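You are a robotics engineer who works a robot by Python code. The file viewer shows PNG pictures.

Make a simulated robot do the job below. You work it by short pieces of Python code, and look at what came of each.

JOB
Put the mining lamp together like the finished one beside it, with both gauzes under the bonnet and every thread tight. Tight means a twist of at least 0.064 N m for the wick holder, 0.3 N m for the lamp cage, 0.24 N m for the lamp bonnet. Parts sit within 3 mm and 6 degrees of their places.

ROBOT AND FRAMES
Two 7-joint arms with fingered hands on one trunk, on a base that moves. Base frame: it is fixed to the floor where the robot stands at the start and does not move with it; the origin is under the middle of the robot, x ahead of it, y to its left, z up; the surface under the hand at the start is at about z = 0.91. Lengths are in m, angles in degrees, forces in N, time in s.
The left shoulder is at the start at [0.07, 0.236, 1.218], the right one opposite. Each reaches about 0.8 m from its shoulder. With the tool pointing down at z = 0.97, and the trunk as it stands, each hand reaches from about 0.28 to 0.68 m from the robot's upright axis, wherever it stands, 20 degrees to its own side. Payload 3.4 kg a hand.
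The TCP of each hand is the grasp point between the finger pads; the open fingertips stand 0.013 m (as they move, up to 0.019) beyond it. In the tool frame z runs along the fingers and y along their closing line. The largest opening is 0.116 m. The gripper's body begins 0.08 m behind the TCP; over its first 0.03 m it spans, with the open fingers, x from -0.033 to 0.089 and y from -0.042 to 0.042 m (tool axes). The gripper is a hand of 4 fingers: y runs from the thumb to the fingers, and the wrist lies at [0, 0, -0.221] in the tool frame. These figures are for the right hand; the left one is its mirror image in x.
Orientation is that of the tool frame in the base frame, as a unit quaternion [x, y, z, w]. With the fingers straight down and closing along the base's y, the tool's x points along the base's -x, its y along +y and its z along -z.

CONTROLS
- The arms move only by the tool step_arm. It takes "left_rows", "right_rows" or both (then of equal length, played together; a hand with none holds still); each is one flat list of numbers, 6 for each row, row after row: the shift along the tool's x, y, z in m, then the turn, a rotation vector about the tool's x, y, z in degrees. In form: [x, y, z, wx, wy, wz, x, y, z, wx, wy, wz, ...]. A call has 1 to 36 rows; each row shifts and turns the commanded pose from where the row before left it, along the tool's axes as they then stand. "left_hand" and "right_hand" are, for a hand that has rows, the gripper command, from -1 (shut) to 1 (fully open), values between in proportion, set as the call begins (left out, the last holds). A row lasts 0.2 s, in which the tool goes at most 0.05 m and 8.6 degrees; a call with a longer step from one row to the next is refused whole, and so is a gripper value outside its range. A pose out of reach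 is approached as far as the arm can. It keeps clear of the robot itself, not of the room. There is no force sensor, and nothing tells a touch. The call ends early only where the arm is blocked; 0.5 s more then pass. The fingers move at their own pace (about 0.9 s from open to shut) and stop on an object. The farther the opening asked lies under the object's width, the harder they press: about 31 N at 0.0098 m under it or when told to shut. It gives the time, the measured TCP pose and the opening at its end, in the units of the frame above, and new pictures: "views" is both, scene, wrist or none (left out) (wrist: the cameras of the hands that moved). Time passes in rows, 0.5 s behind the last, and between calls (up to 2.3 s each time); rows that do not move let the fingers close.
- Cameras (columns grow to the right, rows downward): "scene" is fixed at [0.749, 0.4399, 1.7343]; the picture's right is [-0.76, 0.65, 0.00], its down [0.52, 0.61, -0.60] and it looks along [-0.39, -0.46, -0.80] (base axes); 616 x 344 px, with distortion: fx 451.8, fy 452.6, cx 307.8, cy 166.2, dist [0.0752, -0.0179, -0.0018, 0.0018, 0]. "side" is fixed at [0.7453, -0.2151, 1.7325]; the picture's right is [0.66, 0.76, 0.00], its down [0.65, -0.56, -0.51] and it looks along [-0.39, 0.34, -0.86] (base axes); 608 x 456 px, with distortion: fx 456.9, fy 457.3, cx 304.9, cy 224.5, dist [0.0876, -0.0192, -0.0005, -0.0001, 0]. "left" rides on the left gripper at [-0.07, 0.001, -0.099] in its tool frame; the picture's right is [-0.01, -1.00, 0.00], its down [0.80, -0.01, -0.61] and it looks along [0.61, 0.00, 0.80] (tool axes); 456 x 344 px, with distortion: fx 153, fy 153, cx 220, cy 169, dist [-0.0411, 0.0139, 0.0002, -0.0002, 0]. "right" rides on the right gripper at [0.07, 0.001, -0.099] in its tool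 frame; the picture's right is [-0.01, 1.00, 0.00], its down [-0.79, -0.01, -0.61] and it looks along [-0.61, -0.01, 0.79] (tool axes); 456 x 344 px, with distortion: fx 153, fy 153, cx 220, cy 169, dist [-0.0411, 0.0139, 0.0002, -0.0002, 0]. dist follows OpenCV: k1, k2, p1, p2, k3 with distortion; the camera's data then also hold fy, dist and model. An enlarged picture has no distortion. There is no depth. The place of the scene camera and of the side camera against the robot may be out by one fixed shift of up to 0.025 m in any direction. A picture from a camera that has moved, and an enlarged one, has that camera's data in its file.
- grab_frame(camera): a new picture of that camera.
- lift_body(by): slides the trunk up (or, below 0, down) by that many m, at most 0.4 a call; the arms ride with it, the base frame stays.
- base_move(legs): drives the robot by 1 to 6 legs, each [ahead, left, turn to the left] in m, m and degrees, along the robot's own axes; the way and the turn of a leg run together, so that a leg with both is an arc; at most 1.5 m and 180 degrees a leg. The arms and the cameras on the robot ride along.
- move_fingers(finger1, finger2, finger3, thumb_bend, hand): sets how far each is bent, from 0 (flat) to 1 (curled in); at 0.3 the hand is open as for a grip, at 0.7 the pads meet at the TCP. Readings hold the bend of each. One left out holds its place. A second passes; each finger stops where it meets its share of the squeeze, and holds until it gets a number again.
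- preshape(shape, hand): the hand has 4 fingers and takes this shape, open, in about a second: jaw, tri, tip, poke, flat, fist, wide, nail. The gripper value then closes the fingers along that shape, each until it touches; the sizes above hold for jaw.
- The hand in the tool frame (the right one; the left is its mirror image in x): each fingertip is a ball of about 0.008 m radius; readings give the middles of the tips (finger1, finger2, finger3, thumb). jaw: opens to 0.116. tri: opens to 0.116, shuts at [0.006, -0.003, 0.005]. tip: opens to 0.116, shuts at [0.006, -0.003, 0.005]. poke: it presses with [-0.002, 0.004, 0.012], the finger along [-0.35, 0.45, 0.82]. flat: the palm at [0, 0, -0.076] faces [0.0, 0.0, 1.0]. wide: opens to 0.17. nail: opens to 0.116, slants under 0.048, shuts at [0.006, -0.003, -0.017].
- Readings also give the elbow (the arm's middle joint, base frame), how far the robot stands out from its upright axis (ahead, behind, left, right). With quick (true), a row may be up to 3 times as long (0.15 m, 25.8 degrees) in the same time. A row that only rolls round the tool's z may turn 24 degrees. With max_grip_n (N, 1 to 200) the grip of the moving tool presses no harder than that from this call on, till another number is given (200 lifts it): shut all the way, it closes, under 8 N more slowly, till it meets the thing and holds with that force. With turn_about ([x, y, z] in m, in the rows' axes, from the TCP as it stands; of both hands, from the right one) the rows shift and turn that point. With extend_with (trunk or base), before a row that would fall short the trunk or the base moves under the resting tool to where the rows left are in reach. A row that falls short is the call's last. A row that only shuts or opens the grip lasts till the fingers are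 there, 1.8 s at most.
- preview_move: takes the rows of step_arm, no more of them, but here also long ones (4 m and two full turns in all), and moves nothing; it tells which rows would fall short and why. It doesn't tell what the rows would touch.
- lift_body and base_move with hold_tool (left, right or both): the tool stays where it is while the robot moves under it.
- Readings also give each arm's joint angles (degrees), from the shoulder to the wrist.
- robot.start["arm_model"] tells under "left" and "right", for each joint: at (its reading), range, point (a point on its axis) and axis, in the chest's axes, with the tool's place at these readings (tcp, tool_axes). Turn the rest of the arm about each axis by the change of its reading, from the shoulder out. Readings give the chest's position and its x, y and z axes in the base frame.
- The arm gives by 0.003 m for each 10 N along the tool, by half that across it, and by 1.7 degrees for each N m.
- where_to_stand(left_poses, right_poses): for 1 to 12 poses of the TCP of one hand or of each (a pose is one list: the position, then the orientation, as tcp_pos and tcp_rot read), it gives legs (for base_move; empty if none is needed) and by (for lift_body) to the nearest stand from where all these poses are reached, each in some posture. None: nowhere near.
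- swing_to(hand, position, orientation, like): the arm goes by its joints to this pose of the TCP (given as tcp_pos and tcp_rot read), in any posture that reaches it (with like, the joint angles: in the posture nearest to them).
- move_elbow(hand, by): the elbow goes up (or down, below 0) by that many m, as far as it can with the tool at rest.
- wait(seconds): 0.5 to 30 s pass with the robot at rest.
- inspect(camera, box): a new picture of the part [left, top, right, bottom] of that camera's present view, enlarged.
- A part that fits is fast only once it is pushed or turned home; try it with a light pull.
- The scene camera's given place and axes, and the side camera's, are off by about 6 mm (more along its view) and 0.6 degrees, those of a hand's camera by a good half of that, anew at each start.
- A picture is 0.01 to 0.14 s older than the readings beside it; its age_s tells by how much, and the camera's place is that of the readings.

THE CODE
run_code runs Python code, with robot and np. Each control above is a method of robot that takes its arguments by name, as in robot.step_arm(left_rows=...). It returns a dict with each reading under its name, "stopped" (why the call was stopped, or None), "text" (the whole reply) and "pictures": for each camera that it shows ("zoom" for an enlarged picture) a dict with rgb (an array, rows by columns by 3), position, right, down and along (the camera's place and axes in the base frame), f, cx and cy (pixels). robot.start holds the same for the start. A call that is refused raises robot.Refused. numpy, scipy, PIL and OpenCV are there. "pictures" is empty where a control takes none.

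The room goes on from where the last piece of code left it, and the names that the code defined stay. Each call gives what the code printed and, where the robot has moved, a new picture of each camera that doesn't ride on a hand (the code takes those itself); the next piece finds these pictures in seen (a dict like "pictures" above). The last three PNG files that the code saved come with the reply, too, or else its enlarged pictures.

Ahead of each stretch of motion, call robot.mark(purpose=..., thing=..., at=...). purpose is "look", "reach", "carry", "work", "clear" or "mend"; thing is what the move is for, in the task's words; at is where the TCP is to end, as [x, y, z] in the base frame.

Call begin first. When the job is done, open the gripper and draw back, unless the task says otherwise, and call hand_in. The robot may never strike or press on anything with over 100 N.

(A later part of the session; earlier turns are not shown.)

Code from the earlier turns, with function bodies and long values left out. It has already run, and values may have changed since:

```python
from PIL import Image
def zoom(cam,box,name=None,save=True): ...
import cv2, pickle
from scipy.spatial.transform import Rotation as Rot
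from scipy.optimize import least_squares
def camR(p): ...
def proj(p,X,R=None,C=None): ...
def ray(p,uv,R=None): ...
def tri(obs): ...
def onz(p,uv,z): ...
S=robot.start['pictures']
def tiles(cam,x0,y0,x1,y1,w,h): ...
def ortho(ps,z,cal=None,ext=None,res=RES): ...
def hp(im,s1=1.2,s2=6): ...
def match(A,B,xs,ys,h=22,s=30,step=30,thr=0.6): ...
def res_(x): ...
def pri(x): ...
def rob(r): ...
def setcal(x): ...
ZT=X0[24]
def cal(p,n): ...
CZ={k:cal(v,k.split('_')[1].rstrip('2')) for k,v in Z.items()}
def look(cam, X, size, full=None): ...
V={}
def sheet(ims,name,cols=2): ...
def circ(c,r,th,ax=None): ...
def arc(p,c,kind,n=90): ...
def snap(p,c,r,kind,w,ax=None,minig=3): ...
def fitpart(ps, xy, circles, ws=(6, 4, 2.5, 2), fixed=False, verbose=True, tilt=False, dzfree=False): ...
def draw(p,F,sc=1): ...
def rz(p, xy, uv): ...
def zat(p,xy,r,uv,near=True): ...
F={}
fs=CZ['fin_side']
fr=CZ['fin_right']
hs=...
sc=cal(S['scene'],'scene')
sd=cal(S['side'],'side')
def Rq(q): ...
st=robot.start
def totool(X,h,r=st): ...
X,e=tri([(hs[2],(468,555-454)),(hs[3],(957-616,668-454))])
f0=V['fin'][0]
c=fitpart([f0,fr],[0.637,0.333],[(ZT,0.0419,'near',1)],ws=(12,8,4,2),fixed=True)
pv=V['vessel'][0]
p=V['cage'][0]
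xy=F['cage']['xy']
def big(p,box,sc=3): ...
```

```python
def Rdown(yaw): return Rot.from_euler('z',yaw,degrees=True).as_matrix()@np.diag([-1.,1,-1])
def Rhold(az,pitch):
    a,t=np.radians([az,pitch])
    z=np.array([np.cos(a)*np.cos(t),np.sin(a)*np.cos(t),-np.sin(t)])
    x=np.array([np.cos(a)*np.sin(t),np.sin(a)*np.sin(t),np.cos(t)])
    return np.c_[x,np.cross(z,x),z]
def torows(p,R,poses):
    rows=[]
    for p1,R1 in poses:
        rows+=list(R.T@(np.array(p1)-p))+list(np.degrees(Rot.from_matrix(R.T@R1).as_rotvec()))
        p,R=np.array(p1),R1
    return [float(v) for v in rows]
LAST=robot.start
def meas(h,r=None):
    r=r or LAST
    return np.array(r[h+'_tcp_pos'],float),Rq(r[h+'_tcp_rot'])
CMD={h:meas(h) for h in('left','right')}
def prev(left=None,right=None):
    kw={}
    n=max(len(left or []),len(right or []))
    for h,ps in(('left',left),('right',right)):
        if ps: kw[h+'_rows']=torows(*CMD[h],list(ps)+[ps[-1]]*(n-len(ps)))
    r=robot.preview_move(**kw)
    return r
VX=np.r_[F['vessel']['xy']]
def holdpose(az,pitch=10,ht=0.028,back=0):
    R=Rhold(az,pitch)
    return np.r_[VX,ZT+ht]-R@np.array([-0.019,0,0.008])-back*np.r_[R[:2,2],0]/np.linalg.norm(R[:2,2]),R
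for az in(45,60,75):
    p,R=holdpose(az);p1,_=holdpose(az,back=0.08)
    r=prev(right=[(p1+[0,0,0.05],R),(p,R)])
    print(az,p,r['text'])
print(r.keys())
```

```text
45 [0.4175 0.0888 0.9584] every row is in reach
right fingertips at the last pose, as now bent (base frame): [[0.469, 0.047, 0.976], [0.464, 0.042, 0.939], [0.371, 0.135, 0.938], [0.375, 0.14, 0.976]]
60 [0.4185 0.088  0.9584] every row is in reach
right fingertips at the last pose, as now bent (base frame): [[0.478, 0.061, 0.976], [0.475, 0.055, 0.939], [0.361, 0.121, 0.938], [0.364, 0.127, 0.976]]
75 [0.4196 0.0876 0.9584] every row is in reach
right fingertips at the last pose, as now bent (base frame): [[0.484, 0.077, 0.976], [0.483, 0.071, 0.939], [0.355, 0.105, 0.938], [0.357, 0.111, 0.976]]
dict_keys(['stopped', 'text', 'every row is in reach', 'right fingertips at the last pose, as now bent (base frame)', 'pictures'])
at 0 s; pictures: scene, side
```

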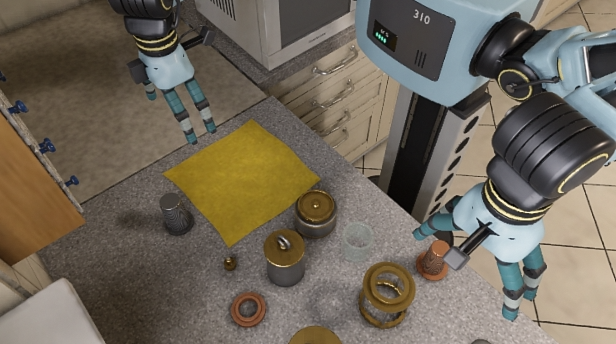

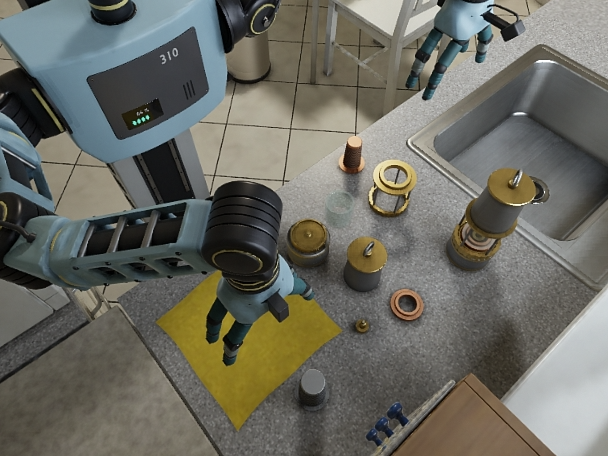

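```python
AM=robot.start['arm_model']
def fk(h,q,r=None):
    r=r or LAST
    m=AM[h];R=np.eye(3);t=np.zeros(3);pts=[]
    for i in range(7):
        p=np.array(m['point'][i]);a=np.array(m['axis'][i]);a=a/np.linalg.norm(a)
        pts.append(R@p+t)
        Ri=Rot.from_rotvec(a*np.radians(q[i]-m['at'][i])).as_matrix()
        t=t+R@(p-Ri@p);R=R@Ri
    C=np.array(r['chest position']);A=np.array(r['chest axes']).T
    return C+A@(R@np.array(m['tcp'])+t),A@R@np.array(m['tool_axes']).T,np.array([C+A@p for p in pts])
def ik(h,p,R,q0,w=0.002,dz=0,free7=False):
    rg=np.array(AM[h]['range'],float)
    if free7: rg[6]=[-720,720]
    q0=np.clip(np.array(q0,float),rg[:,0]+.1,rg[:,1]-.1)
    def f(q):
        P,Rr,_=fk(h,q)
        return np.r_[(P+[0,0,dz]-p)*100,Rot.from_matrix(Rr@R.T).as_rotvec()*30,(q-q0)*w]
    s=least_squares(f,q0,bounds=(rg[:,0],rg[:,1]))
    return s.x,np.linalg.norm(s.fun[:6])
def interp(p0,R0,p1,R1,n):
    rv=Rot.from_matrix(R0.T@R1).as_rotvec()
    return [(p0+(p1-p0)*s,R0@Rot.from_rotvec(rv*s).as_matrix()) for s in np.linspace(0,1,n+1)[1:]]
for az in(45,60,75):
    q=st['right_joint angles'];p,R=holdpose(az);p1,_=holdpose(az,back=0.08)
    for pp,RR in interp(*CMD['right'],p1+[0,0,0.05],R,10)+[(p,R)]:
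        q,e=ik('right',pp,RR,q)
    print(az,q.round(0),round(e,3),'elbow',fk('right',q)[2][3],'wrist',fk('right',q)[2][5])
for nm,p in [('wick',[0.611,0.059,0.925]),('ring',[0.636,0.154,0.925]),('steel',[0.637,-0.087,0.97]),('glass',[0.403,0.193,0.95]),('cu',[0.318,0.313,0.96]),('cage',[0.444,0.304,1.0]),('bonnet',[0.5345,0.135,0.99]),('v0',[0.421,0.092,0.985]),('v1',[0.421,0.092,1.06]),('v2',[0.421,0.092,1.14]),('v3',[0.421,0.092,1.24])]:
    q,e=ik('left',np.array(p),Rdown(0),st['left_joint angles'])
    print(nm,q.round(0),round(e,3),'elbow',fk('left',q)[2][3])
print(tri([(sc,(262,67)),(sd,(0,360))]))
Image.fromarray(zoom('scene',[150,0,420,150])['rgb']).save('a.png')
Image.fromarray(zoom('side',[0,230,220,395])['rgb']).save('b.png')
```

```text
45 [ 39.  34. -88. 120. -37. -42. 172.] 0.001 elbow [ 0.2247 -0.3661  1.0306] wrist [ 0.2633 -0.0655  0.9969]
60 [ 43.  40. -85. 117. -33. -18. 171.] 0.0 elbow [ 0.228  -0.3895  1.0523] wrist [ 0.3094 -0.1009  0.9969]
75 [ 50.  41. -87. 109. -10.   4. 153.] 0.0 elbow [ 0.2463 -0.3935  1.0759] wrist [ 0.3631 -0.1231  0.9969]
wick [-66. 147.  52.  94. -72.  53. -39.] 13.31 elbow [0.2999 0.3664 1.3007]
ring [-66. 147.  46.  84. -66.  54. -52.] 10.17 elbow [0.2999 0.3679 1.2984]
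steel [-66. 147.  62.  99. -74.  52. -30.] 22.456 elbow [0.2996 0.3642 1.3051]
glass [-45. 147.  29. 120. -67.  47. -32.] 0.002 elbow [0.2569 0.3739 1.3686]
cu [ -9. 122.  -9. 138. -80.  54. -45.] 0.002 elbow [0.1222 0.4703 1.3542]
cage [-33. 136.  17. 110. -59.  58. -58.] 0.001 elbow [0.2061 0.4211 1.3719]
bonnet [-66. 147.  58.  92. -70.  69. -40.] 2.972 elbow [0.2998 0.365  1.3032]
v0 [-66. 147.  62. 112. -76.  69. -18.] 0.74 elbow [0.2996 0.3641 1.3053]
v1 [-61. 147.  69. 109. -68.  79. -21.] 0.004 elbow [0.2895 0.3629 1.3294]
v2 [-57. 147.  77. 103. -62.  90. -23.] 0.008 elbow [0.2796 0.3619 1.348 ]
v3 [-55. 147.  90.  94. -58. 104. -24.] 1.567 elbow [0.2724 0.3613 1.3595]
(array([ 0.1255, -0.5097,  0.7532]), [0.0094, 0.0094])
at 0 s; pictures: a.png, b.png
```

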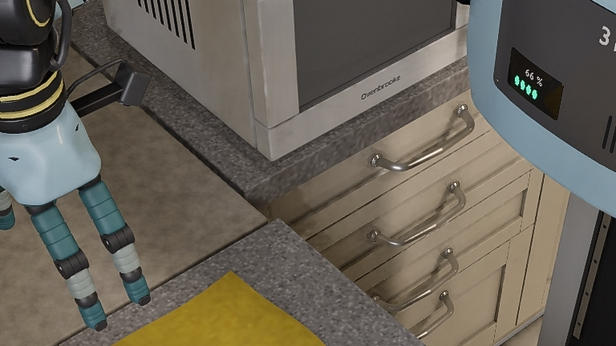

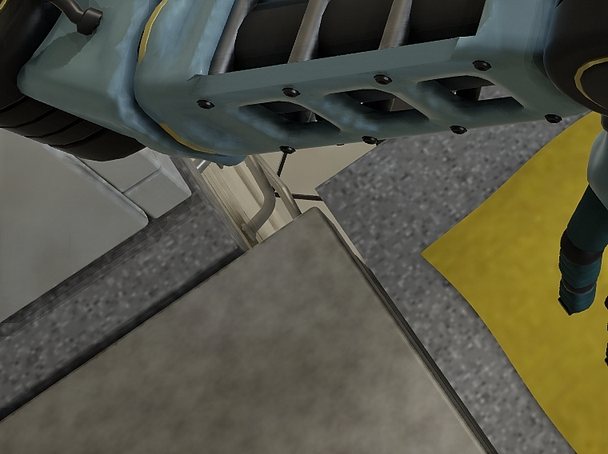

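```python
za=cal(zoom('scene',[150,0,420,150]),'scene');zb=cal(zoom('side',[0,230,220,395]),'side')
print('mw bottom corner',tri([(za,(272,160)),(zb,(191,192))]), onz(za,[(272,160),(467,55),(110,20)],0.925))
print('mw top corner?',tri([(za,(250,0)),(zb,(148,220))]))
print('counter corners',tri([(za,(277,218)),(zb,(317,189))]),onz(za,[(247,193),(467,75)],ZT))
X=onz(za,[(272,160)],0.925)[0]
for z in(1.0,1.1,1.2): print(z,proj(zb,[X[0],X[1],z]),proj(za,[X[0],X[1],z]))
def family(h,p,R,n=60,seed=0,dz=0):
    rg=np.array(AM[h]['range'],float);rs=np.random.RandomState(seed);out=[]
    for i in range(n):
        q,e=ik(h,np.array(p),R,rs.uniform(rg[:,0],rg[:,1]),w=1e-4,dz=dz)
        if e<0.05: out.append(np.r_[q,fk(h,q)[2][3]+[0,0,dz]])
    out=np.array(out)
    return out[np.argsort(out[:,-1])] if len(out) else out
def showfam(f,k=2):
    for r in f[::k]: print('  ',r[:7].round(0),r[7:].round(3))
print('hold 60');showfam(family('right',*holdpose(60),n=40))
print('left ring');showfam(family('left',[0.636,0.154,0.925],Rdown(0),n=30))
print('left v1');showfam(family('left',[0.421,0.092,1.06],Rdown(0),n=30))
for nm,p in [('wick',[0.611,0.059,0.925]),('ring',[0.636,0.154,0.925]),('v0',[0.421,0.092,0.985]),('v3',[0.421,0.092,1.24])]:
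    print(nm,prev(left=[(np.array(p),Rdown(0))],right=[(holdpose(60,back=0.08)[0],holdpose(60)[1])])['text'])
```

```text
mw bottom corner (array([ 0.2195, -0.3207,  0.9283]), [0.0002, 0.0002]) [[ 0.2171 -0.3239  0.925 ]
 [-0.0933 -0.3202  0.925 ]
 [ 0.2103 -0.6795  0.925 ]]
mw top corner? (array([ 0.2848, -0.3128,  1.1243]), [0.0525, 0.0525])
counter corners (array([ 0.2642, -0.2557,  0.9125]), [0.0002, 0.0002]) [[ 0.2637 -0.312   0.9103]
 [-0.0795 -0.3043  0.9103]]
1.0 [[135.9021 149.4384]] [[267.5142 107.2626]]
1.1 [[53.9276 77.8605]] [[260.7444  27.673 ]]
1.2 [[-50.1372 -13.0061]] [[252.8711 -64.8897]]
hold 60
   [ -13.    1.  -26.  117. -128.   43. -145.] [ 0.036 -0.226  0.946]
   [ -4.  15. -36. 117.  50. -31.  50.] [ 0.075 -0.291  0.949]
   [  -4.   15.  -36.  117. -130.   31. -129.] [ 0.076 -0.292  0.949]
   [ -2.  18. -39. 117.  49. -29.  55.] [ 0.087 -0.305  0.953]
   [  7.  26. -48. 117.  40. -21.  72.] [ 0.12  -0.338  0.968]
   [   9.   29.  -51.  117. -144.   19. -101.] [ 0.131 -0.347  0.974]
   [-22. -23. -14. 117.  47. -61.  16.] [ 0.006 -0.122  0.977]
   [  19.   34.  -61.  117. -164.   15.  -73.] [ 0.164 -0.369  0.996]
   [ 29.  38. -71. 117.  -8. -15. 138.] [ 0.193 -0.382  1.019]
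   [ 33.  39. -76. 117. -17. -15. 150.] [ 0.204 -0.385  1.03 ]
   [  53.   40.  -97.  117.  -43.  -23. -172.] [ 0.253 -0.389  1.08 ]
   [  74.   35. -118.  117.  129.   35.   30.] [ 0.299 -0.37   1.14 ]
   [ 101.   11. -147.  117.  -48.  -59. -122.] [ 0.343 -0.274  1.246]
left ring
   [  69.   -4.  -19.   27. -164.   95.  -78.] [0.336 0.209 1.148]
   [ 69. -13.  18.  27. -22. -95.  94.] [0.332 0.184 1.148]
   [  71.   -1.  -33.   27. -149.   94.  -75.] [0.338 0.218 1.152]
   [ 75.   4. -56.  27.  54. -90. 109.] [0.341 0.23  1.162]
   [  78.    5.  -72.   27. -110.   87.  -70.] [0.343 0.234 1.172]
   [ 80. -22.  80.  27. 100.  85. -94.] [0.333 0.16  1.179]
   [  88.    5. -112.   27.  -71.   78.  -70.] [0.346 0.233 1.198]
   [  89.    4. -116.   27.  -67.   78.  -70.] [0.346 0.232 1.201]
   [  92.  -19.  132.   27. -129.  -75.   88.] [0.338 0.168 1.21 ]
left v1
   [  72.   29.  -59.  109.   82. -115.  163.] [0.315 0.349 1.157]
   [  72.   29.  -59.  109.   82. -115.  163.] [0.315 0.349 1.157]
   [ 72.  29. -59. 109. -98. 115. -17.] [0.315 0.349 1.157]
   [106.  36. -96. 109. -77.  89. -18.] [0.303 0.373 1.28 ]
   [ 113.   35. -104.  109.  -73.   84.  -19.] [0.297 0.369 1.305]
   [-61. 147.  69. 109. -68.  79. -21.] [0.29  0.363 1.329]
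   [ 150.    9. -147.  109.  -28.   53.  -46.] [0.227 0.262 1.444]
wick left hand would fall short: row 1 (row 1: joint 1, 2 at its end (1 is at the shoulder); short by 0.183 m and 0.0 degrees; another posture of the arm reaches the last pose; with extend_with the robot looks for a place from which the rows are in reach)
left fingertips at the last pose, as now bent (base frame): [[0.629, 0.125, 0.921], [0.591, 0.124, 0.92], [0.591, -0.008, 0.92], [0.629, -0.007, 0.92]]
right fingertips at the last pose, as now bent (base frame): [[0.439, -0.009, 0.976], [0.435, -0.014, 0.938], [0.321, 0.052, 0.938], [0.324, 0.057, 0.975]]
ring left hand would fall short: row 1 (row 1: joint 1, 2 at its end (1 is at the shoulder); short by 0.142 m and 0.0 degrees; another posture of the arm reaches the last pose; with extend_with the robot looks for a place from which the rows are in reach)
left fingertips at the last pose, as now bent (base frame): [[0.653, 0.22, 0.921], [0.615, 0.22, 0.921], [0.616, 0.088, 0.92], [0.654, 0.088, 0.92]]
right fingertips at the last pose, as now bent (base frame): [[0.439, -0.009, 0.976], [0.435, -0.014, 0.938], [0.321, 0.052, 0.938], [0.324, 0.057, 0.975]]
v0 left hand would fall short: row 1 (row 1: joint 1, 2 at its end (1 is at the shoulder); short by 0.01 m and 0.0 degrees; another posture of the arm reaches the last pose; with extend_with the robot looks for a place from which the rows are in reach)
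left fingertips at the last pose, as now bent (base frame): [[0.438, 0.157, 0.98], [0.4, 0.157, 0.98], [0.401, 0.025, 0.98], [0.439, 0.025, 0.98]]
right fingertips at the last pose, as now bent (base frame): [[0.439, -0.009, 0.976], [0.435, -0.014, 0.938], [0.321, 0.052, 0.938], [0.324, 0.057, 0.975]]
v3 left hand would fall short: row 1 (row 1: joint 2 at its end (1 is at the shoulder); short by 0.026 m and 0.0 degrees; another posture of the arm reaches the last pose; with extend_with the robot looks for a place from which the rows are in reach)
left fingertips at the last pose, as now bent (base frame): [[0.438, 0.157, 1.235], [0.4, 0.156, 1.235], [0.4, 0.024, 1.235], [0.438, 0.025, 1.235]]
right fingertips at the last pose, as now bent (base frame): [[0.439, -0.009, 0.976], [0.435, -0.014, 0.938], [0.321, 0.052, 0.938], [0.324, 0.057, 0.975]]
at 0 s; pictures: scene, side, 077_zoom.png, 078_zoom.png
```

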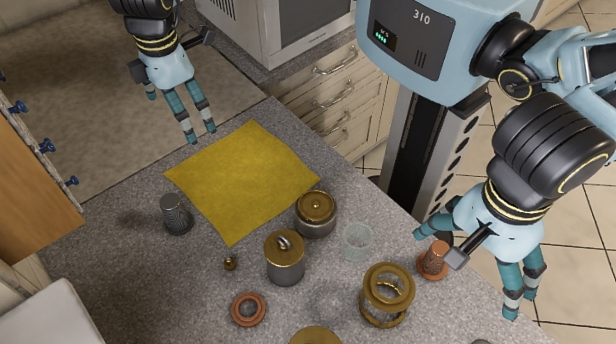

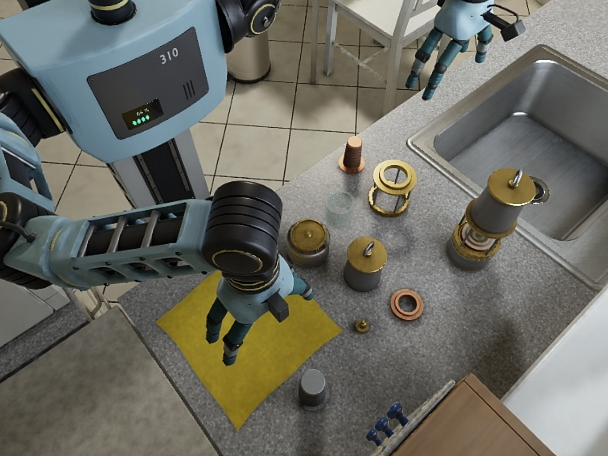

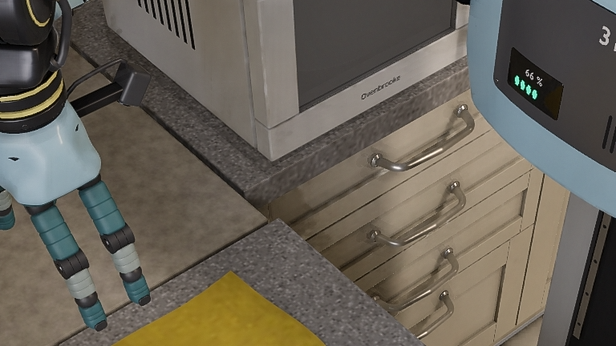

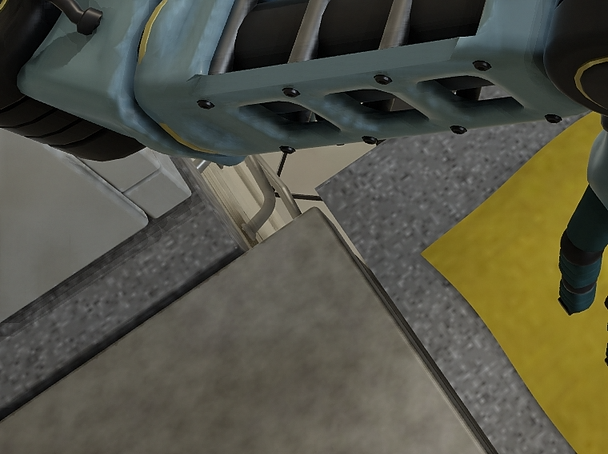

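```python
def boxd(P,lo,hi):
    d=np.maximum(np.maximum(np.array(lo)-P,P-np.array(hi)),0);return np.linalg.norm(d,axis=-1)
def cyld(P,xy,r,h):
    a=np.maximum(np.linalg.norm(P[:,:2]-xy,axis=1)-r,0);b=np.maximum(P[:,2]-ZT-h,0);return np.hypot(a,b)
def body(h,q):
    P,R,J=fk(h,q);s=1 if h=='right' else -1
    pts=[];rad=[]
    for a,b,r in((J[1],J[3],0.058),(J[3],J[5],0.052),(J[5],P-R[:,2]*0.11,0.045)):
        for t in np.linspace(0,1,8): pts.append(a+(b-a)*t);rad.append(r)
    for v,r in[([0.075*s,0,-0.108],0.018),([-0.047*s,0,-0.112],0.015)]+[([x,y,z],0.011) for x in(-.019,.019) for y in(-.066,.066) for z in(0.005,-0.04)]:
        pts.append(P+R@np.array(v));rad.append(r)
    return np.array(pts),np.array(rad)
OB={'mw':lambda P:boxd(P,[-0.3,-0.75,0.9],[0.222,-0.318,1.24]),'counter':lambda P:boxd(P,[0.258,-1,0.5],[1,1,ZT]),'side':lambda P:boxd(P,[-0.5,-1,0.5],[0.3,-0.305,ZT]),
    'fin':lambda P:cyld(P,F['fin']['xy'],0.044,0.285),'bonnet':lambda P:cyld(P,F['bonnet']['xy'],0.037,0.145),'steel':lambda P:cyld(P,F['steel']['xy'],0.03,0.085),'vessel':lambda P:cyld(P,VX,0.042,0.068),'cage':lambda P:cyld(P,F['cage']['xy'],0.044,0.096)}
def check(h,qs):
    out={k:9 for k in OB}
    for q in qs:
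        P,r=body(h,q)
        for k,f in OB.items(): out[k]=min(out[k],(f(P)-r).min())
    return {k:round(float(v),3) for k,v in out.items()}
q0=np.array(st['right_joint angles'])
print(check('right',[q0]))
for az in(40,50,60):
  p1,R=holdpose(az,back=0.07);p1=p1+[0,0,0.07]
  for like in([-13,1,-26,117,52,-43,35],[-13,1,-26,117,-128,43,-145],[-5,8,-30,117,50,-38,45]):
    q1,e=ik('right',p1,R,like,w=0.01)
    qs=[q0+(q1-q0)*s for s in np.linspace(0,1,21)]
    tp=np.array([fk('right',q)[0] for q in qs]);d=(p1-tp[0])/np.linalg.norm(p1-tp[0])
    dev=np.linalg.norm(np.cross(tp-tp[0],d),axis=1).max()
    q2,e2=ik('right',*holdpose(az),q1,w=0.01)
    print(az,q1.round(0),round(e,2),'dev %.3f minz %.3f'%(dev,tp[:,2].min()-p1[2]),check('right',qs))
    print('     hold',q2.round(0),fk('right',q2)[2][3],check('right',[q2]))
```

```text
{'mw': -0.004, 'counter': 0.246, 'side': 0.258, 'fin': 0.33, 'bonnet': 0.173, 'steel': 0.167, 'vessel': 0.224, 'cage': 0.347}
40 [-44. -12. -34. 143.  20. -39.  39.] 0.03 dev 0.243 minz -0.000 {'mw': -0.004, 'counter': 0.027, 'side': 0.047, 'fin': 0.222, 'bonnet': 0.032, 'steel': 0.089, 'vessel': 0.029, 'cage': 0.085}
     hold [-30. -15. -30. 120.  26. -29.  38.] [-0.0368 -0.1531  0.9799] {'mw': 0.024, 'counter': 0.006, 'side': 0.109, 'fin': 0.264, 'bonnet': 0.066, 'steel': 0.174, 'vessel': 0.013, 'cage': 0.116}
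40 [ -44.  -12.  -34.  143. -160.   39. -141.] 0.03 dev 0.124 minz -0.098 {'mw': -0.004, 'counter': -0.011, 'side': 0.047, 'fin': 0.189, 'bonnet': -0.011, 'steel': 0.034, 'vessel': -0.018, 'cage': 0.043}
     hold [ -30.  -15.  -30.  120. -154.   29. -142.] [-0.0368 -0.1531  0.9799] {'mw': 0.024, 'counter': 0.006, 'side': 0.109, 'fin': 0.264, 'bonnet': 0.066, 'steel': 0.174, 'vessel': 0.013, 'cage': 0.116}
40 [-41.  -7. -35. 143.  15. -37.  49.] 0.03 dev 0.230 minz -0.000 {'mw': -0.004, 'counter': 0.028, 'side': 0.035, 'fin': 0.222, 'bonnet': 0.033, 'steel': 0.086, 'vessel': 0.029, 'cage': 0.089}
     hold [-27. -10. -32. 120.  20. -27.  48.] [-0.0274 -0.1746  0.9695] {'mw': 0.024, 'counter': 0.006, 'side': 0.085, 'fin': 0.264, 'bonnet': 0.066, 'steel': 0.174, 'vessel': 0.013, 'cage': 0.116}
50 [-31.  -2. -25. 142.  34. -48.  44.] 0.02 dev 0.245 minz -0.000 {'mw': -0.004, 'counter': 0.027, 'side': 0.025, 'fin': 0.2, 'bonnet': 0.021, 'steel': 0.098, 'vessel': 0.032, 'cage': 0.112}
     hold [-21.  -6. -28. 120.  38. -37.  38.] [-0.0018 -0.1941  0.9569] {'mw': 0.024, 'counter': 0.006, 'side': 0.062, 'fin': 0.271, 'bonnet': 0.055, 'steel': 0.173, 'vessel': 0.013, 'cage': 0.127}
50 [ -31.   -2.  -25.  142. -146.   48. -136.] 0.02 dev 0.106 minz -0.068 {'mw': -0.004, 'counter': -0.01, 'side': 0.025, 'fin': 0.194, 'bonnet': -0.011, 'steel': 0.044, 'vessel': -0.011, 'cage': 0.067}
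     hold [ -21.   -6.  -28.  120. -142.   37. -142.] [-0.0018 -0.1941  0.9569] {'mw': 0.024, 'counter': 0.006, 'side': 0.062, 'fin': 0.271, 'bonnet': 0.055, 'steel': 0.173, 'vessel': 0.013, 'cage': 0.127}
50 [-27.   5. -27. 142.  32. -44.  53.] 0.02 dev 0.229 minz -0.000 {'mw': -0.004, 'counter': 0.03, 'side': 0.003, 'fin': 0.209, 'bonnet': 0.028, 'steel': 0.095, 'vessel': 0.035, 'cage': 0.118}
     hold [-17.   1. -31. 120.  34. -32.  48.] [ 0.014  -0.2247  0.95  ] {'mw': 0.024, 'counter': 0.006, 'side': 0.032, 'fin': 0.271, 'bonnet': 0.055, 'steel': 0.173, 'vessel': 0.013, 'cage': 0.127}
60 [-19.   6. -19. 138.  51. -54.  45.] 0.01 dev 0.249 minz -0.000 {'mw': -0.007, 'counter': 0.029, 'side': -0.001, 'fin': 0.192, 'bonnet': 0.029, 'steel': 0.106, 'vessel': 0.029, 'cage': 0.151}
     hold [-13.   0. -26. 117.  52. -44.  34.] [ 0.0357 -0.2256  0.9462] {'mw': 0.024, 'counter': 0.006, 'side': 0.029, 'fin': 0.259, 'bonnet': 0.043, 'steel': 0.169, 'vessel': 0.013, 'cage': 0.138}
60 [ -19.    6.  -19.  138. -129.   54. -135.] 0.01 dev 0.090 minz -0.042 {'mw': -0.007, 'counter': 0.011, 'side': -0.001, 'fin': 0.202, 'bonnet': -0.008, 'steel': 0.045, 'vessel': -0.011, 'cage': 0.103}
     hold [ -13.    0.  -26.  117. -128.   44. -145.] [ 0.0358 -0.2256  0.9461] {'mw': 0.024, 'counter': 0.006, 'side': 0.029, 'fin': 0.259, 'bonnet': 0.043, 'steel': 0.169, 'vessel': 0.013, 'cage': 0.138}
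60 [-15.  16. -22. 138.  51. -47.  53.] 0.01 dev 0.227 minz -0.000 {'mw': -0.041, 'counter': 0.034, 'side': -0.017, 'fin': 0.202, 'bonnet': 0.038, 'steel': 0.103, 'vessel': 0.031, 'cage': 0.157}
     hold [ -9.   9. -31. 117.  52. -37.  43.] [ 0.0557 -0.2622  0.9453] {'mw': -0.002, 'counter': 0.006, 'side': -0.003, 'fin': 0.259, 'bonnet': 0.043, 'steel': 0.169, 'vessel': 0.013, 'cage': 0.138}
at 0 s; pictures: none, as the robot has not moved
```

```python
zl=cal(zoom('left',[216,130,456,310]),'left');z2=cal(zoom('scene',[330,90,510,250]),'scene');z3=cal(zoom('side',[60,120,300,340]),'side')
sheet([cv2.resize(zl['rgb'],None,fx=2,fy=2,interpolation=cv2.INTER_CUBIC)],'a.png',1)
sheet([z2['rgb'],z3['rgb']],'b.png')
for z in(0.925,1.1,1.15,1.2,1.25): print(z,proj(zl,[0.2195,-0.3207,z])*2)
print(robot.where_to_stand(left_poses=[[0.637,-0.087,0.97,0,1,0,0],[0.636,0.154,0.925,0,1,0,0],[0.611,0.059,0.925,0,1,0,0],[0.421,0.092,1.24,0,1,0,0],[0.318,0.313,0.96,0,1,0,0]],right_poses=[list(holdpose(55)[0])+list(Rot.from_matrix(holdpose(55)[1]).as_quat())])['text'])
```

```text
0.925 [[844.3643 137.1226]]
1.1 [[1174.823  308.278]]
1.15 [[1323.6574  385.3642]]
1.2 [[1516.2174  485.0973]]
1.25 [[1775.0895  619.1757]]
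legs: [[0.0, -0.075, 0.0], [0.0, 0.0, -30.0]]
by: -0.1
at 0 s; pictures: scene, side, a.png, b.png
```

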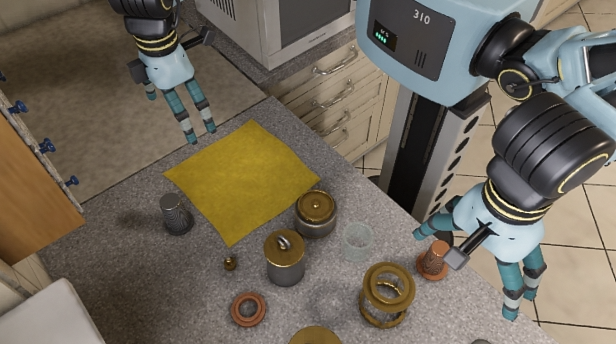

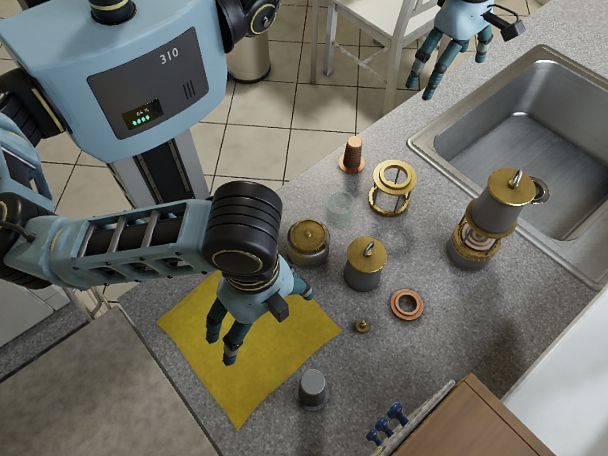

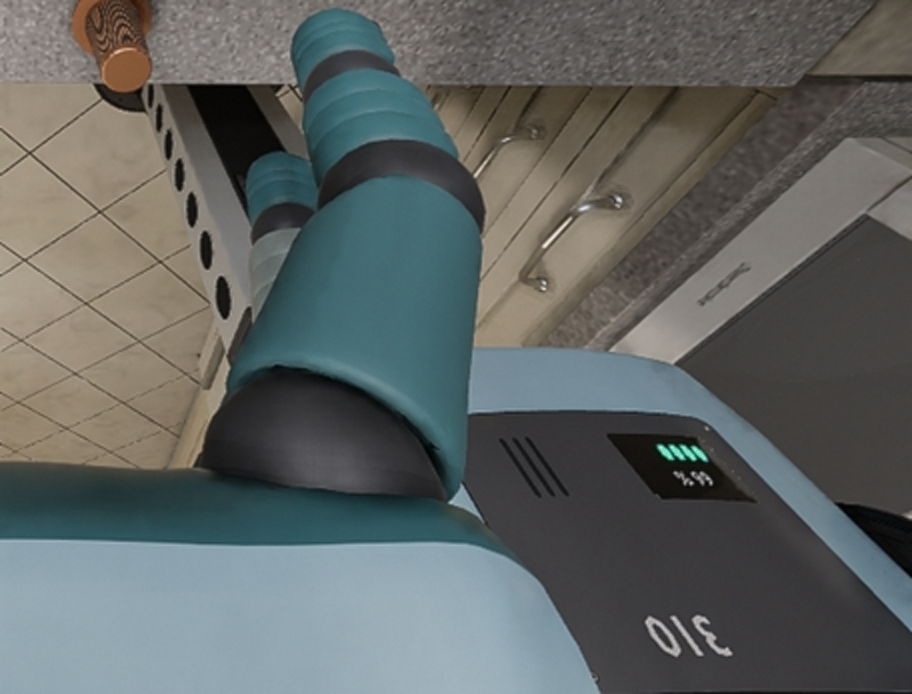

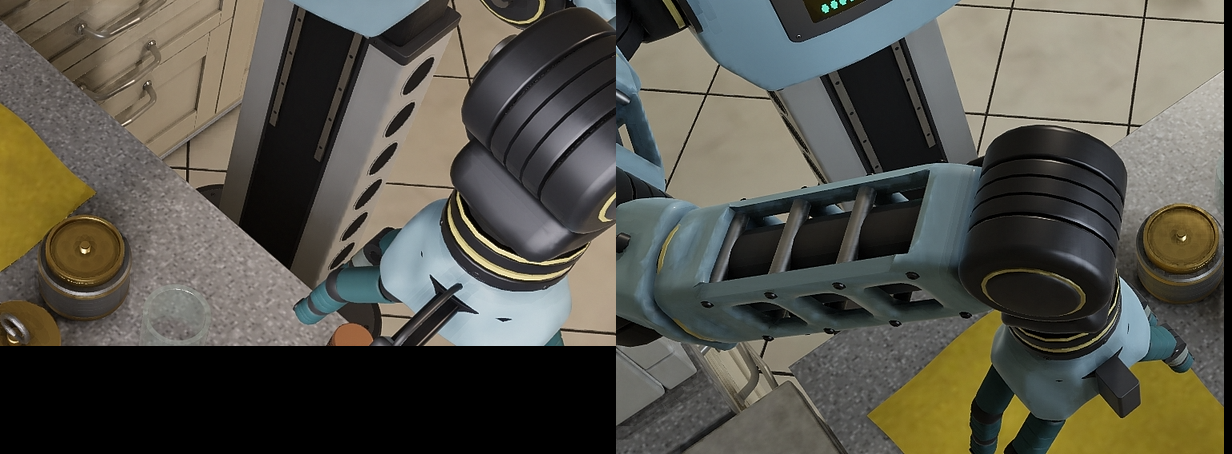

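```python
def ike(h,p,R,q0,elb,w=1.0):
    rg=np.array(AM[h]['range'],float)
    q0=np.clip(np.array(q0,float),rg[:,0]+.1,rg[:,1]-.1)
    def f(q):
        P,Rr,J=fk(h,q)
        return np.r_[(P-p)*100,Rot.from_matrix(Rr@R.T).as_rotvec()*30,(J[3]-elb)*w]
    s=least_squares(f,q0,bounds=(rg[:,0],rg[:,1]))
    return s.x,np.linalg.norm(s.fun[:6])
def swingsim(h,q0,q1):
    qs=[q0+(q1-q0)*s for s in np.linspace(0,1,21)]
    tp=np.array([fk(h,q)[0] for q in qs]);d=(tp[-1]-tp[0])/np.linalg.norm(tp[-1]-tp[0])
    return 'dev %.3f sink %.3f'%(np.linalg.norm(np.cross(tp-tp[0],d),axis=1).max(),tp[:,2].min()-min(tp[0,2],tp[-1,2])),check(h,qs)
E0=np.array(st['right_elbow'])
for az in(80,90,100):
  p1,R=holdpose(az,back=0.07);p1=p1+[0,0,0.05]
  for like in([100,15,-135,95,-50,-60,-120],[100,15,-135,95,130,60,60],[100,15,-135,95,-50,-60,170]):
    q1,e=ike('right',p1,R,like,E0)
    q2,e2=ike('right',*holdpose(az),q1,E0)
    print(az,q1.round(0),round(e,2),fk('right',q1)[2][3],*swingsim('right',q0,q1))
    print('     hold',q2.round(0),round(e2,2),fk('right',q2)[2][3],check('right',[q2]))
  p,R=holdpose(az)
  print(prev(right=[(p1,R),(p,R)])['text'])
```

```text
80 [ 109.   37. -147.  118. -104.  -37.  -86.] 0.0 [ 0.2939 -0.3898  1.27  ] dev 0.147 sink -0.012 {'mw': -0.05, 'counter': 0.031, 'side': 0.136, 'fin': 0.206, 'bonnet': 0.007, 'steel': 0.014, 'vessel': 0.007, 'cage': 0.176}
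     hold [ 101.   17. -147.  105.  -87.  -45.  -94.] 0.0 [ 0.3382 -0.299   1.2451] {'mw': -0.012, 'counter': 0.006, 'side': 0.158, 'fin': 0.237, 'bonnet': 0.022, 'steel': 0.159, 'vessel': 0.013, 'cage': 0.161}
80 [ 109.   37. -147.  118.   76.   37.   94.] 0.0 [ 0.2939 -0.3897  1.2699] dev 0.148 sink 0.000 {'mw': -0.05, 'counter': 0.056, 'side': 0.136, 'fin': 0.262, 'bonnet': 0.057, 'steel': 0.132, 'vessel': 0.046, 'cage': 0.198}
     hold [ 101.   17. -147.  105.   93.   45.   86.] 0.0 [ 0.3382 -0.299   1.245 ] {'mw': -0.012, 'counter': 0.006, 'side': 0.158, 'fin': 0.237, 'bonnet': 0.022, 'steel': 0.159, 'vessel': 0.013, 'cage': 0.161}
80 [ 109.   37. -147.  118.   76.   37.   94.] 0.0 [ 0.2939 -0.3897  1.2699] dev 0.148 sink 0.000 {'mw': -0.05, 'counter': 0.056, 'side': 0.136, 'fin': 0.262, 'bonnet': 0.057, 'steel': 0.132, 'vessel': 0.046, 'cage': 0.198}
     hold [ 101.   17. -147.  105.   93.   45.   86.] 0.0 [ 0.3382 -0.299   1.245 ] {'mw': -0.012, 'counter': 0.006, 'side': 0.158, 'fin': 0.237, 'bonnet': 0.022, 'steel': 0.159, 'vessel': 0.013, 'cage': 0.161}
every row is in reach
right fingertips at the last pose, as now bent (base frame): [[0.485, 0.083, 0.976], [0.484, 0.076, 0.939], [0.354, 0.099, 0.938], [0.355, 0.106, 0.976]]
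90 [ 109.   33. -147.  107. -124.  -44.  -65.] 0.0 [ 0.3055 -0.3705  1.2725] dev 0.171 sink -0.002 {'mw': -0.047, 'counter': 0.05, 'side': 0.158, 'fin': 0.197, 'bonnet': 0.005, 'steel': 0.026, 'vessel': 0.014, 'cage': 0.18}
     hold [ 100.   15. -147.   97. -107.  -47.  -76.] 0.0 [ 0.3399 -0.2929  1.2422] {'mw': -0.008, 'counter': 0.006, 'side': 0.171, 'fin': 0.227, 'bonnet': 0.014, 'steel': 0.138, 'vessel': 0.013, 'cage': 0.158}
90 [ 109.   33. -147.  107.   56.   44.  115.] 0.0 [ 0.3056 -0.3704  1.2724] dev 0.110 sink 0.000 {'mw': -0.047, 'counter': 0.056, 'side': 0.158, 'fin': 0.262, 'bonnet': 0.052, 'steel': 0.121, 'vessel': 0.043, 'cage': 0.183}
     hold [ 100.   15. -147.   97.   73.   47.  104.] 0.0 [ 0.3399 -0.2928  1.2421] {'mw': -0.008, 'counter': 0.006, 'side': 0.171, 'fin': 0.227, 'bonnet': 0.014, 'steel': 0.138, 'vessel': 0.013, 'cage': 0.158}
90 [ 109.   33. -147.  107.   56.   44.  115.] 0.0 [ 0.3056 -0.3704  1.2724] dev 0.110 sink 0.000 {'mw': -0.047, 'counter': 0.056, 'side': 0.158, 'fin': 0.262, 'bonnet': 0.052, 'steel': 0.121, 'vessel': 0.043, 'cage': 0.183}
     hold [ 100.   15. -147.   97.   73.   47.  104.] 0.0 [ 0.3399 -0.2928  1.2421] {'mw': -0.008, 'counter': 0.006, 'side': 0.171, 'fin': 0.227, 'bonnet': 0.014, 'steel': 0.138, 'vessel': 0.013, 'cage': 0.158}
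every row is in reach
right fingertips at the last pose, as now bent (base frame): [[0.485, 0.094, 0.976], [0.486, 0.088, 0.939], [0.354, 0.088, 0.938], [0.353, 0.094, 0.976]]
100 [ 107.   26. -147.   94. -135.  -56.  -53.] 0.0 [ 0.3207 -0.3417  1.2685] dev 0.197 sink 0.000 {'mw': -0.035, 'counter': 0.056, 'side': 0.19, 'fin': 0.181, 'bonnet': 0.002, 'steel': 0.04, 'vessel': 0.017, 'cage': 0.176}
     hold [  99.   12. -147.   87. -122.  -54.  -62.] 0.0 [ 0.3431 -0.2781  1.2351] {'mw': 0.0, 'counter': 0.006, 'side': 0.189, 'fin': 0.218, 'bonnet': 0.009, 'steel': 0.1, 'vessel': 0.013, 'cage': 0.146}
100 [ 107.   26. -147.   94.   45.   56.  127.] 0.0 [ 0.3208 -0.3416  1.2685] dev 0.086 sink 0.000 {'mw': -0.035, 'counter': 0.056, 'side': 0.19, 'fin': 0.261, 'bonnet': 0.047, 'steel': 0.104, 'vessel': 0.037, 'cage': 0.175}
     hold [  99.   12. -147.   87.   58.   54.  118.] 0.0 [ 0.3431 -0.278   1.2351] {'mw': 0.0, 'counter': 0.006, 'side': 0.189, 'fin': 0.218, 'bonnet': 0.009, 'steel': 0.1, 'vessel': 0.013, 'cage': 0.146}
100 [ 107.   26. -147.   94.   45.   56.  127.] 0.0 [ 0.3208 -0.3416  1.2685] dev 0.086 sink 0.000 {'mw': -0.035, 'counter': 0.056, 'side': 0.19, 'fin': 0.261, 'bonnet': 0.047, 'steel': 0.104, 'vessel': 0.037, 'cage': 0.175}
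     hold [  99.   12. -147.   87.   58.   54.  118.] 0.0 [ 0.3431 -0.278   1.2351] {'mw': 0.0, 'counter': 0.006, 'side': 0.189, 'fin': 0.218, 'bonnet': 0.009, 'steel': 0.1, 'vessel': 0.013, 'cage': 0.146}
every row is in reach
right fingertips at the last pose, as now bent (base frame): [[0.484, 0.106, 0.976], [0.485, 0.099, 0.939], [0.355, 0.076, 0.938], [0.354, 0.083, 0.976]]
at 0 s; pictures: scene, side
```

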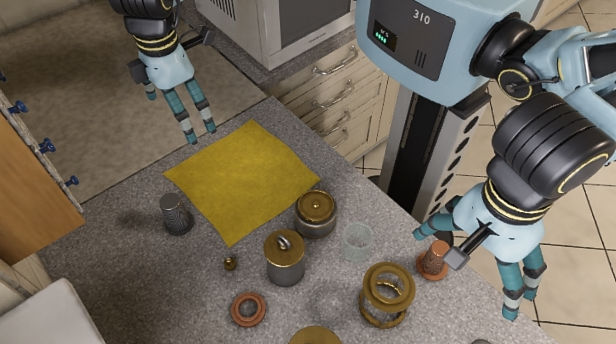

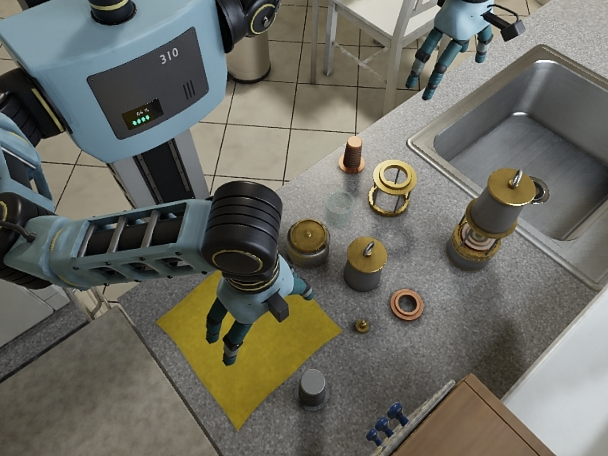

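```python
a=cal(zoom('scene',[355,140,465,270]),'scene');b=cal(zoom('side',[90,150,250,260]),'side');c=cal(zoom('left',[232,138,290,182]),'left')
sheet([a['rgb'],b['rgb'],c['rgb']],'a.png',2)
for z in(0.1,0.2,0.3):
    print(z,onz(z2,[(197,188),(378,318),(345,290)],z).round(3).tolist(),onz(zl,[(96/2,92/2),(125/2,110/2)],z).round(3).tolist())
print('floor/cabinet line',onz(z2,[(165,157),(240,103)],0))
```

```text
0.1 [[-0.222, -0.271, 0.1], [-0.265, 0.159, 0.1], [-0.265, 0.08, 0.1]] [[-0.253, 0.177, 0.1], [-0.307, 0.098, 0.1]]
0.2 [[-0.162, -0.227, 0.2], [-0.203, 0.176, 0.2], [-0.203, 0.102, 0.2]] [[-0.191, 0.195, 0.2], [-0.24, 0.122, 0.2]]
0.3 [[-0.103, -0.183, 0.3], [-0.141, 0.193, 0.3], [-0.141, 0.125, 0.3]] [[-0.129, 0.212, 0.3], [-0.173, 0.146, 0.3]]
floor/cabinet line [[-0.2876 -0.4207 -0.    ]
 [-0.5294 -0.4209 -0.    ]]
at 0 s; pictures: a.png
```

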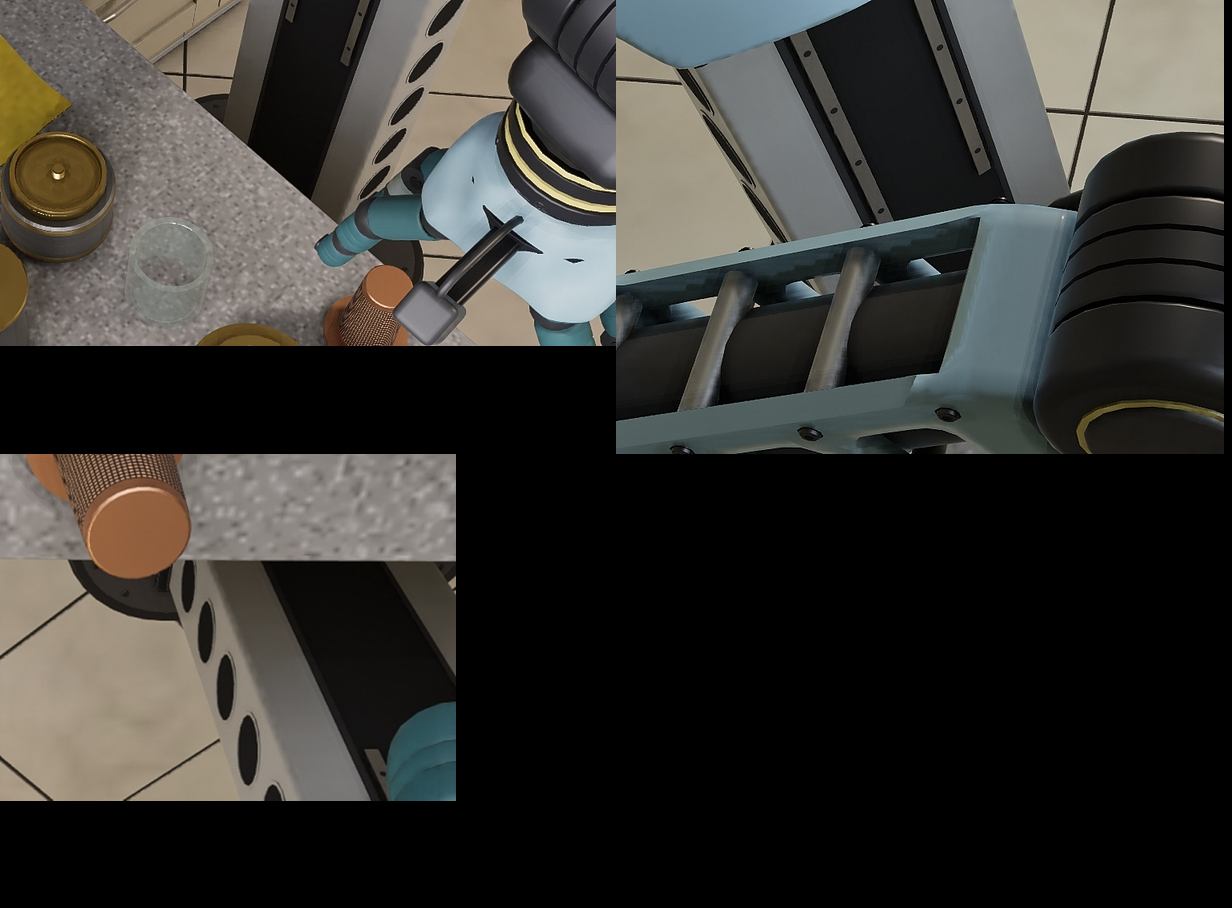

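```python
for z in(0.1,0.15,0.2,0.25,0.3,0.35):
    A=onz(c,[(69,108),(80,130),(105,150),(140,162),(178,166)],z)[:,:2];B=onz(a,[(422,277),(422,258),(412,240)],z)[:,:2];C=onz(a,[(195,99),(212,94),(232,94)],z)[:,:2]
    P=np.r_[A,B]
    s=least_squares(lambda x:np.linalg.norm(P-x[:2],axis=1)-x[2],[0,0,.2])
    print(z,'fit',s.x.round(3),'rms %.4f'%np.sqrt(np.mean(s.fun**2)),np.linalg.norm(np.r_[A,B,C],axis=1).round(3))
    print('    ',A.round(3).tolist(),B.round(3).tolist(),C.round(3).tolist())
```

```text
0.1 fit [-0.153  0.049  0.159] rms 0.0029 [0.296 0.312 0.32  0.32  0.316 0.304 0.313 0.311 0.349 0.359 0.363]
     [[-0.23, 0.186], [-0.261, 0.17], [-0.29, 0.137], [-0.307, 0.092], [-0.313, 0.045]] [[-0.244, 0.181], [-0.269, 0.161], [-0.282, 0.131]] [[-0.219, -0.271], [-0.248, -0.26], [-0.273, -0.238]]
0.15 fit [-0.127  0.064  0.152] rms 0.0027 [0.279 0.291 0.296 0.293 0.285 0.285 0.292 0.287 0.313 0.323 0.325]
     [[-0.2, 0.195], [-0.229, 0.179], [-0.257, 0.147], [-0.273, 0.104], [-0.279, 0.059]] [[-0.213, 0.189], [-0.238, 0.169], [-0.251, 0.141]] [[-0.19, -0.249], [-0.218, -0.239], [-0.242, -0.218]]
0.2 fit [-0.1    0.078  0.145] rms 0.0025 [0.265 0.273 0.274 0.267 0.256 0.269 0.273 0.266 0.278 0.287 0.288]
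     [[-0.17, 0.203], [-0.198, 0.188], [-0.224, 0.158], [-0.24, 0.117], [-0.245, 0.073]] [[-0.183, 0.197], [-0.207, 0.178], [-0.219, 0.15]] [[-0.16, -0.227], [-0.187, -0.217], [-0.211, -0.197]]
0.25 fit [-0.074  0.092  0.137] rms 0.0023 [0.253 0.258 0.255 0.243 0.229 0.256 0.256 0.247 0.244 0.25  0.251]
     [[-0.14, 0.211], [-0.166, 0.197], [-0.191, 0.168], [-0.207, 0.129], [-0.212, 0.087]] [[-0.153, 0.205], [-0.176, 0.187], [-0.188, 0.16]] [[-0.131, -0.206], [-0.157, -0.195], [-0.18, -0.176]]
0.3 fit [-0.048  0.107  0.13 ] rms 0.0021 [0.245 0.246 0.239 0.223 0.205 0.246 0.243 0.23  0.21  0.215 0.214]
     [[-0.109, 0.219], [-0.135, 0.206], [-0.159, 0.178], [-0.173, 0.141], [-0.178, 0.101]] [[-0.122, 0.213], [-0.145, 0.195], [-0.156, 0.17]] [[-0.101, -0.184], [-0.126, -0.174], [-0.148, -0.155]]
0.35 fit [-0.022  0.121  0.122] rms 0.0020 [0.241 0.239 0.227 0.207 0.185 0.239 0.233 0.218 0.177 0.18  0.178]
     [[-0.079, 0.228], [-0.103, 0.215], [-0.126, 0.189], [-0.14, 0.153], [-0.144, 0.115]] [[-0.092, 0.221], [-0.114, 0.204], [-0.125, 0.179]] [[-0.071, -0.162], [-0.096, -0.152], [-0.117, -0.134]]
at 0 s; pictures: none, as the robot has not moved
```

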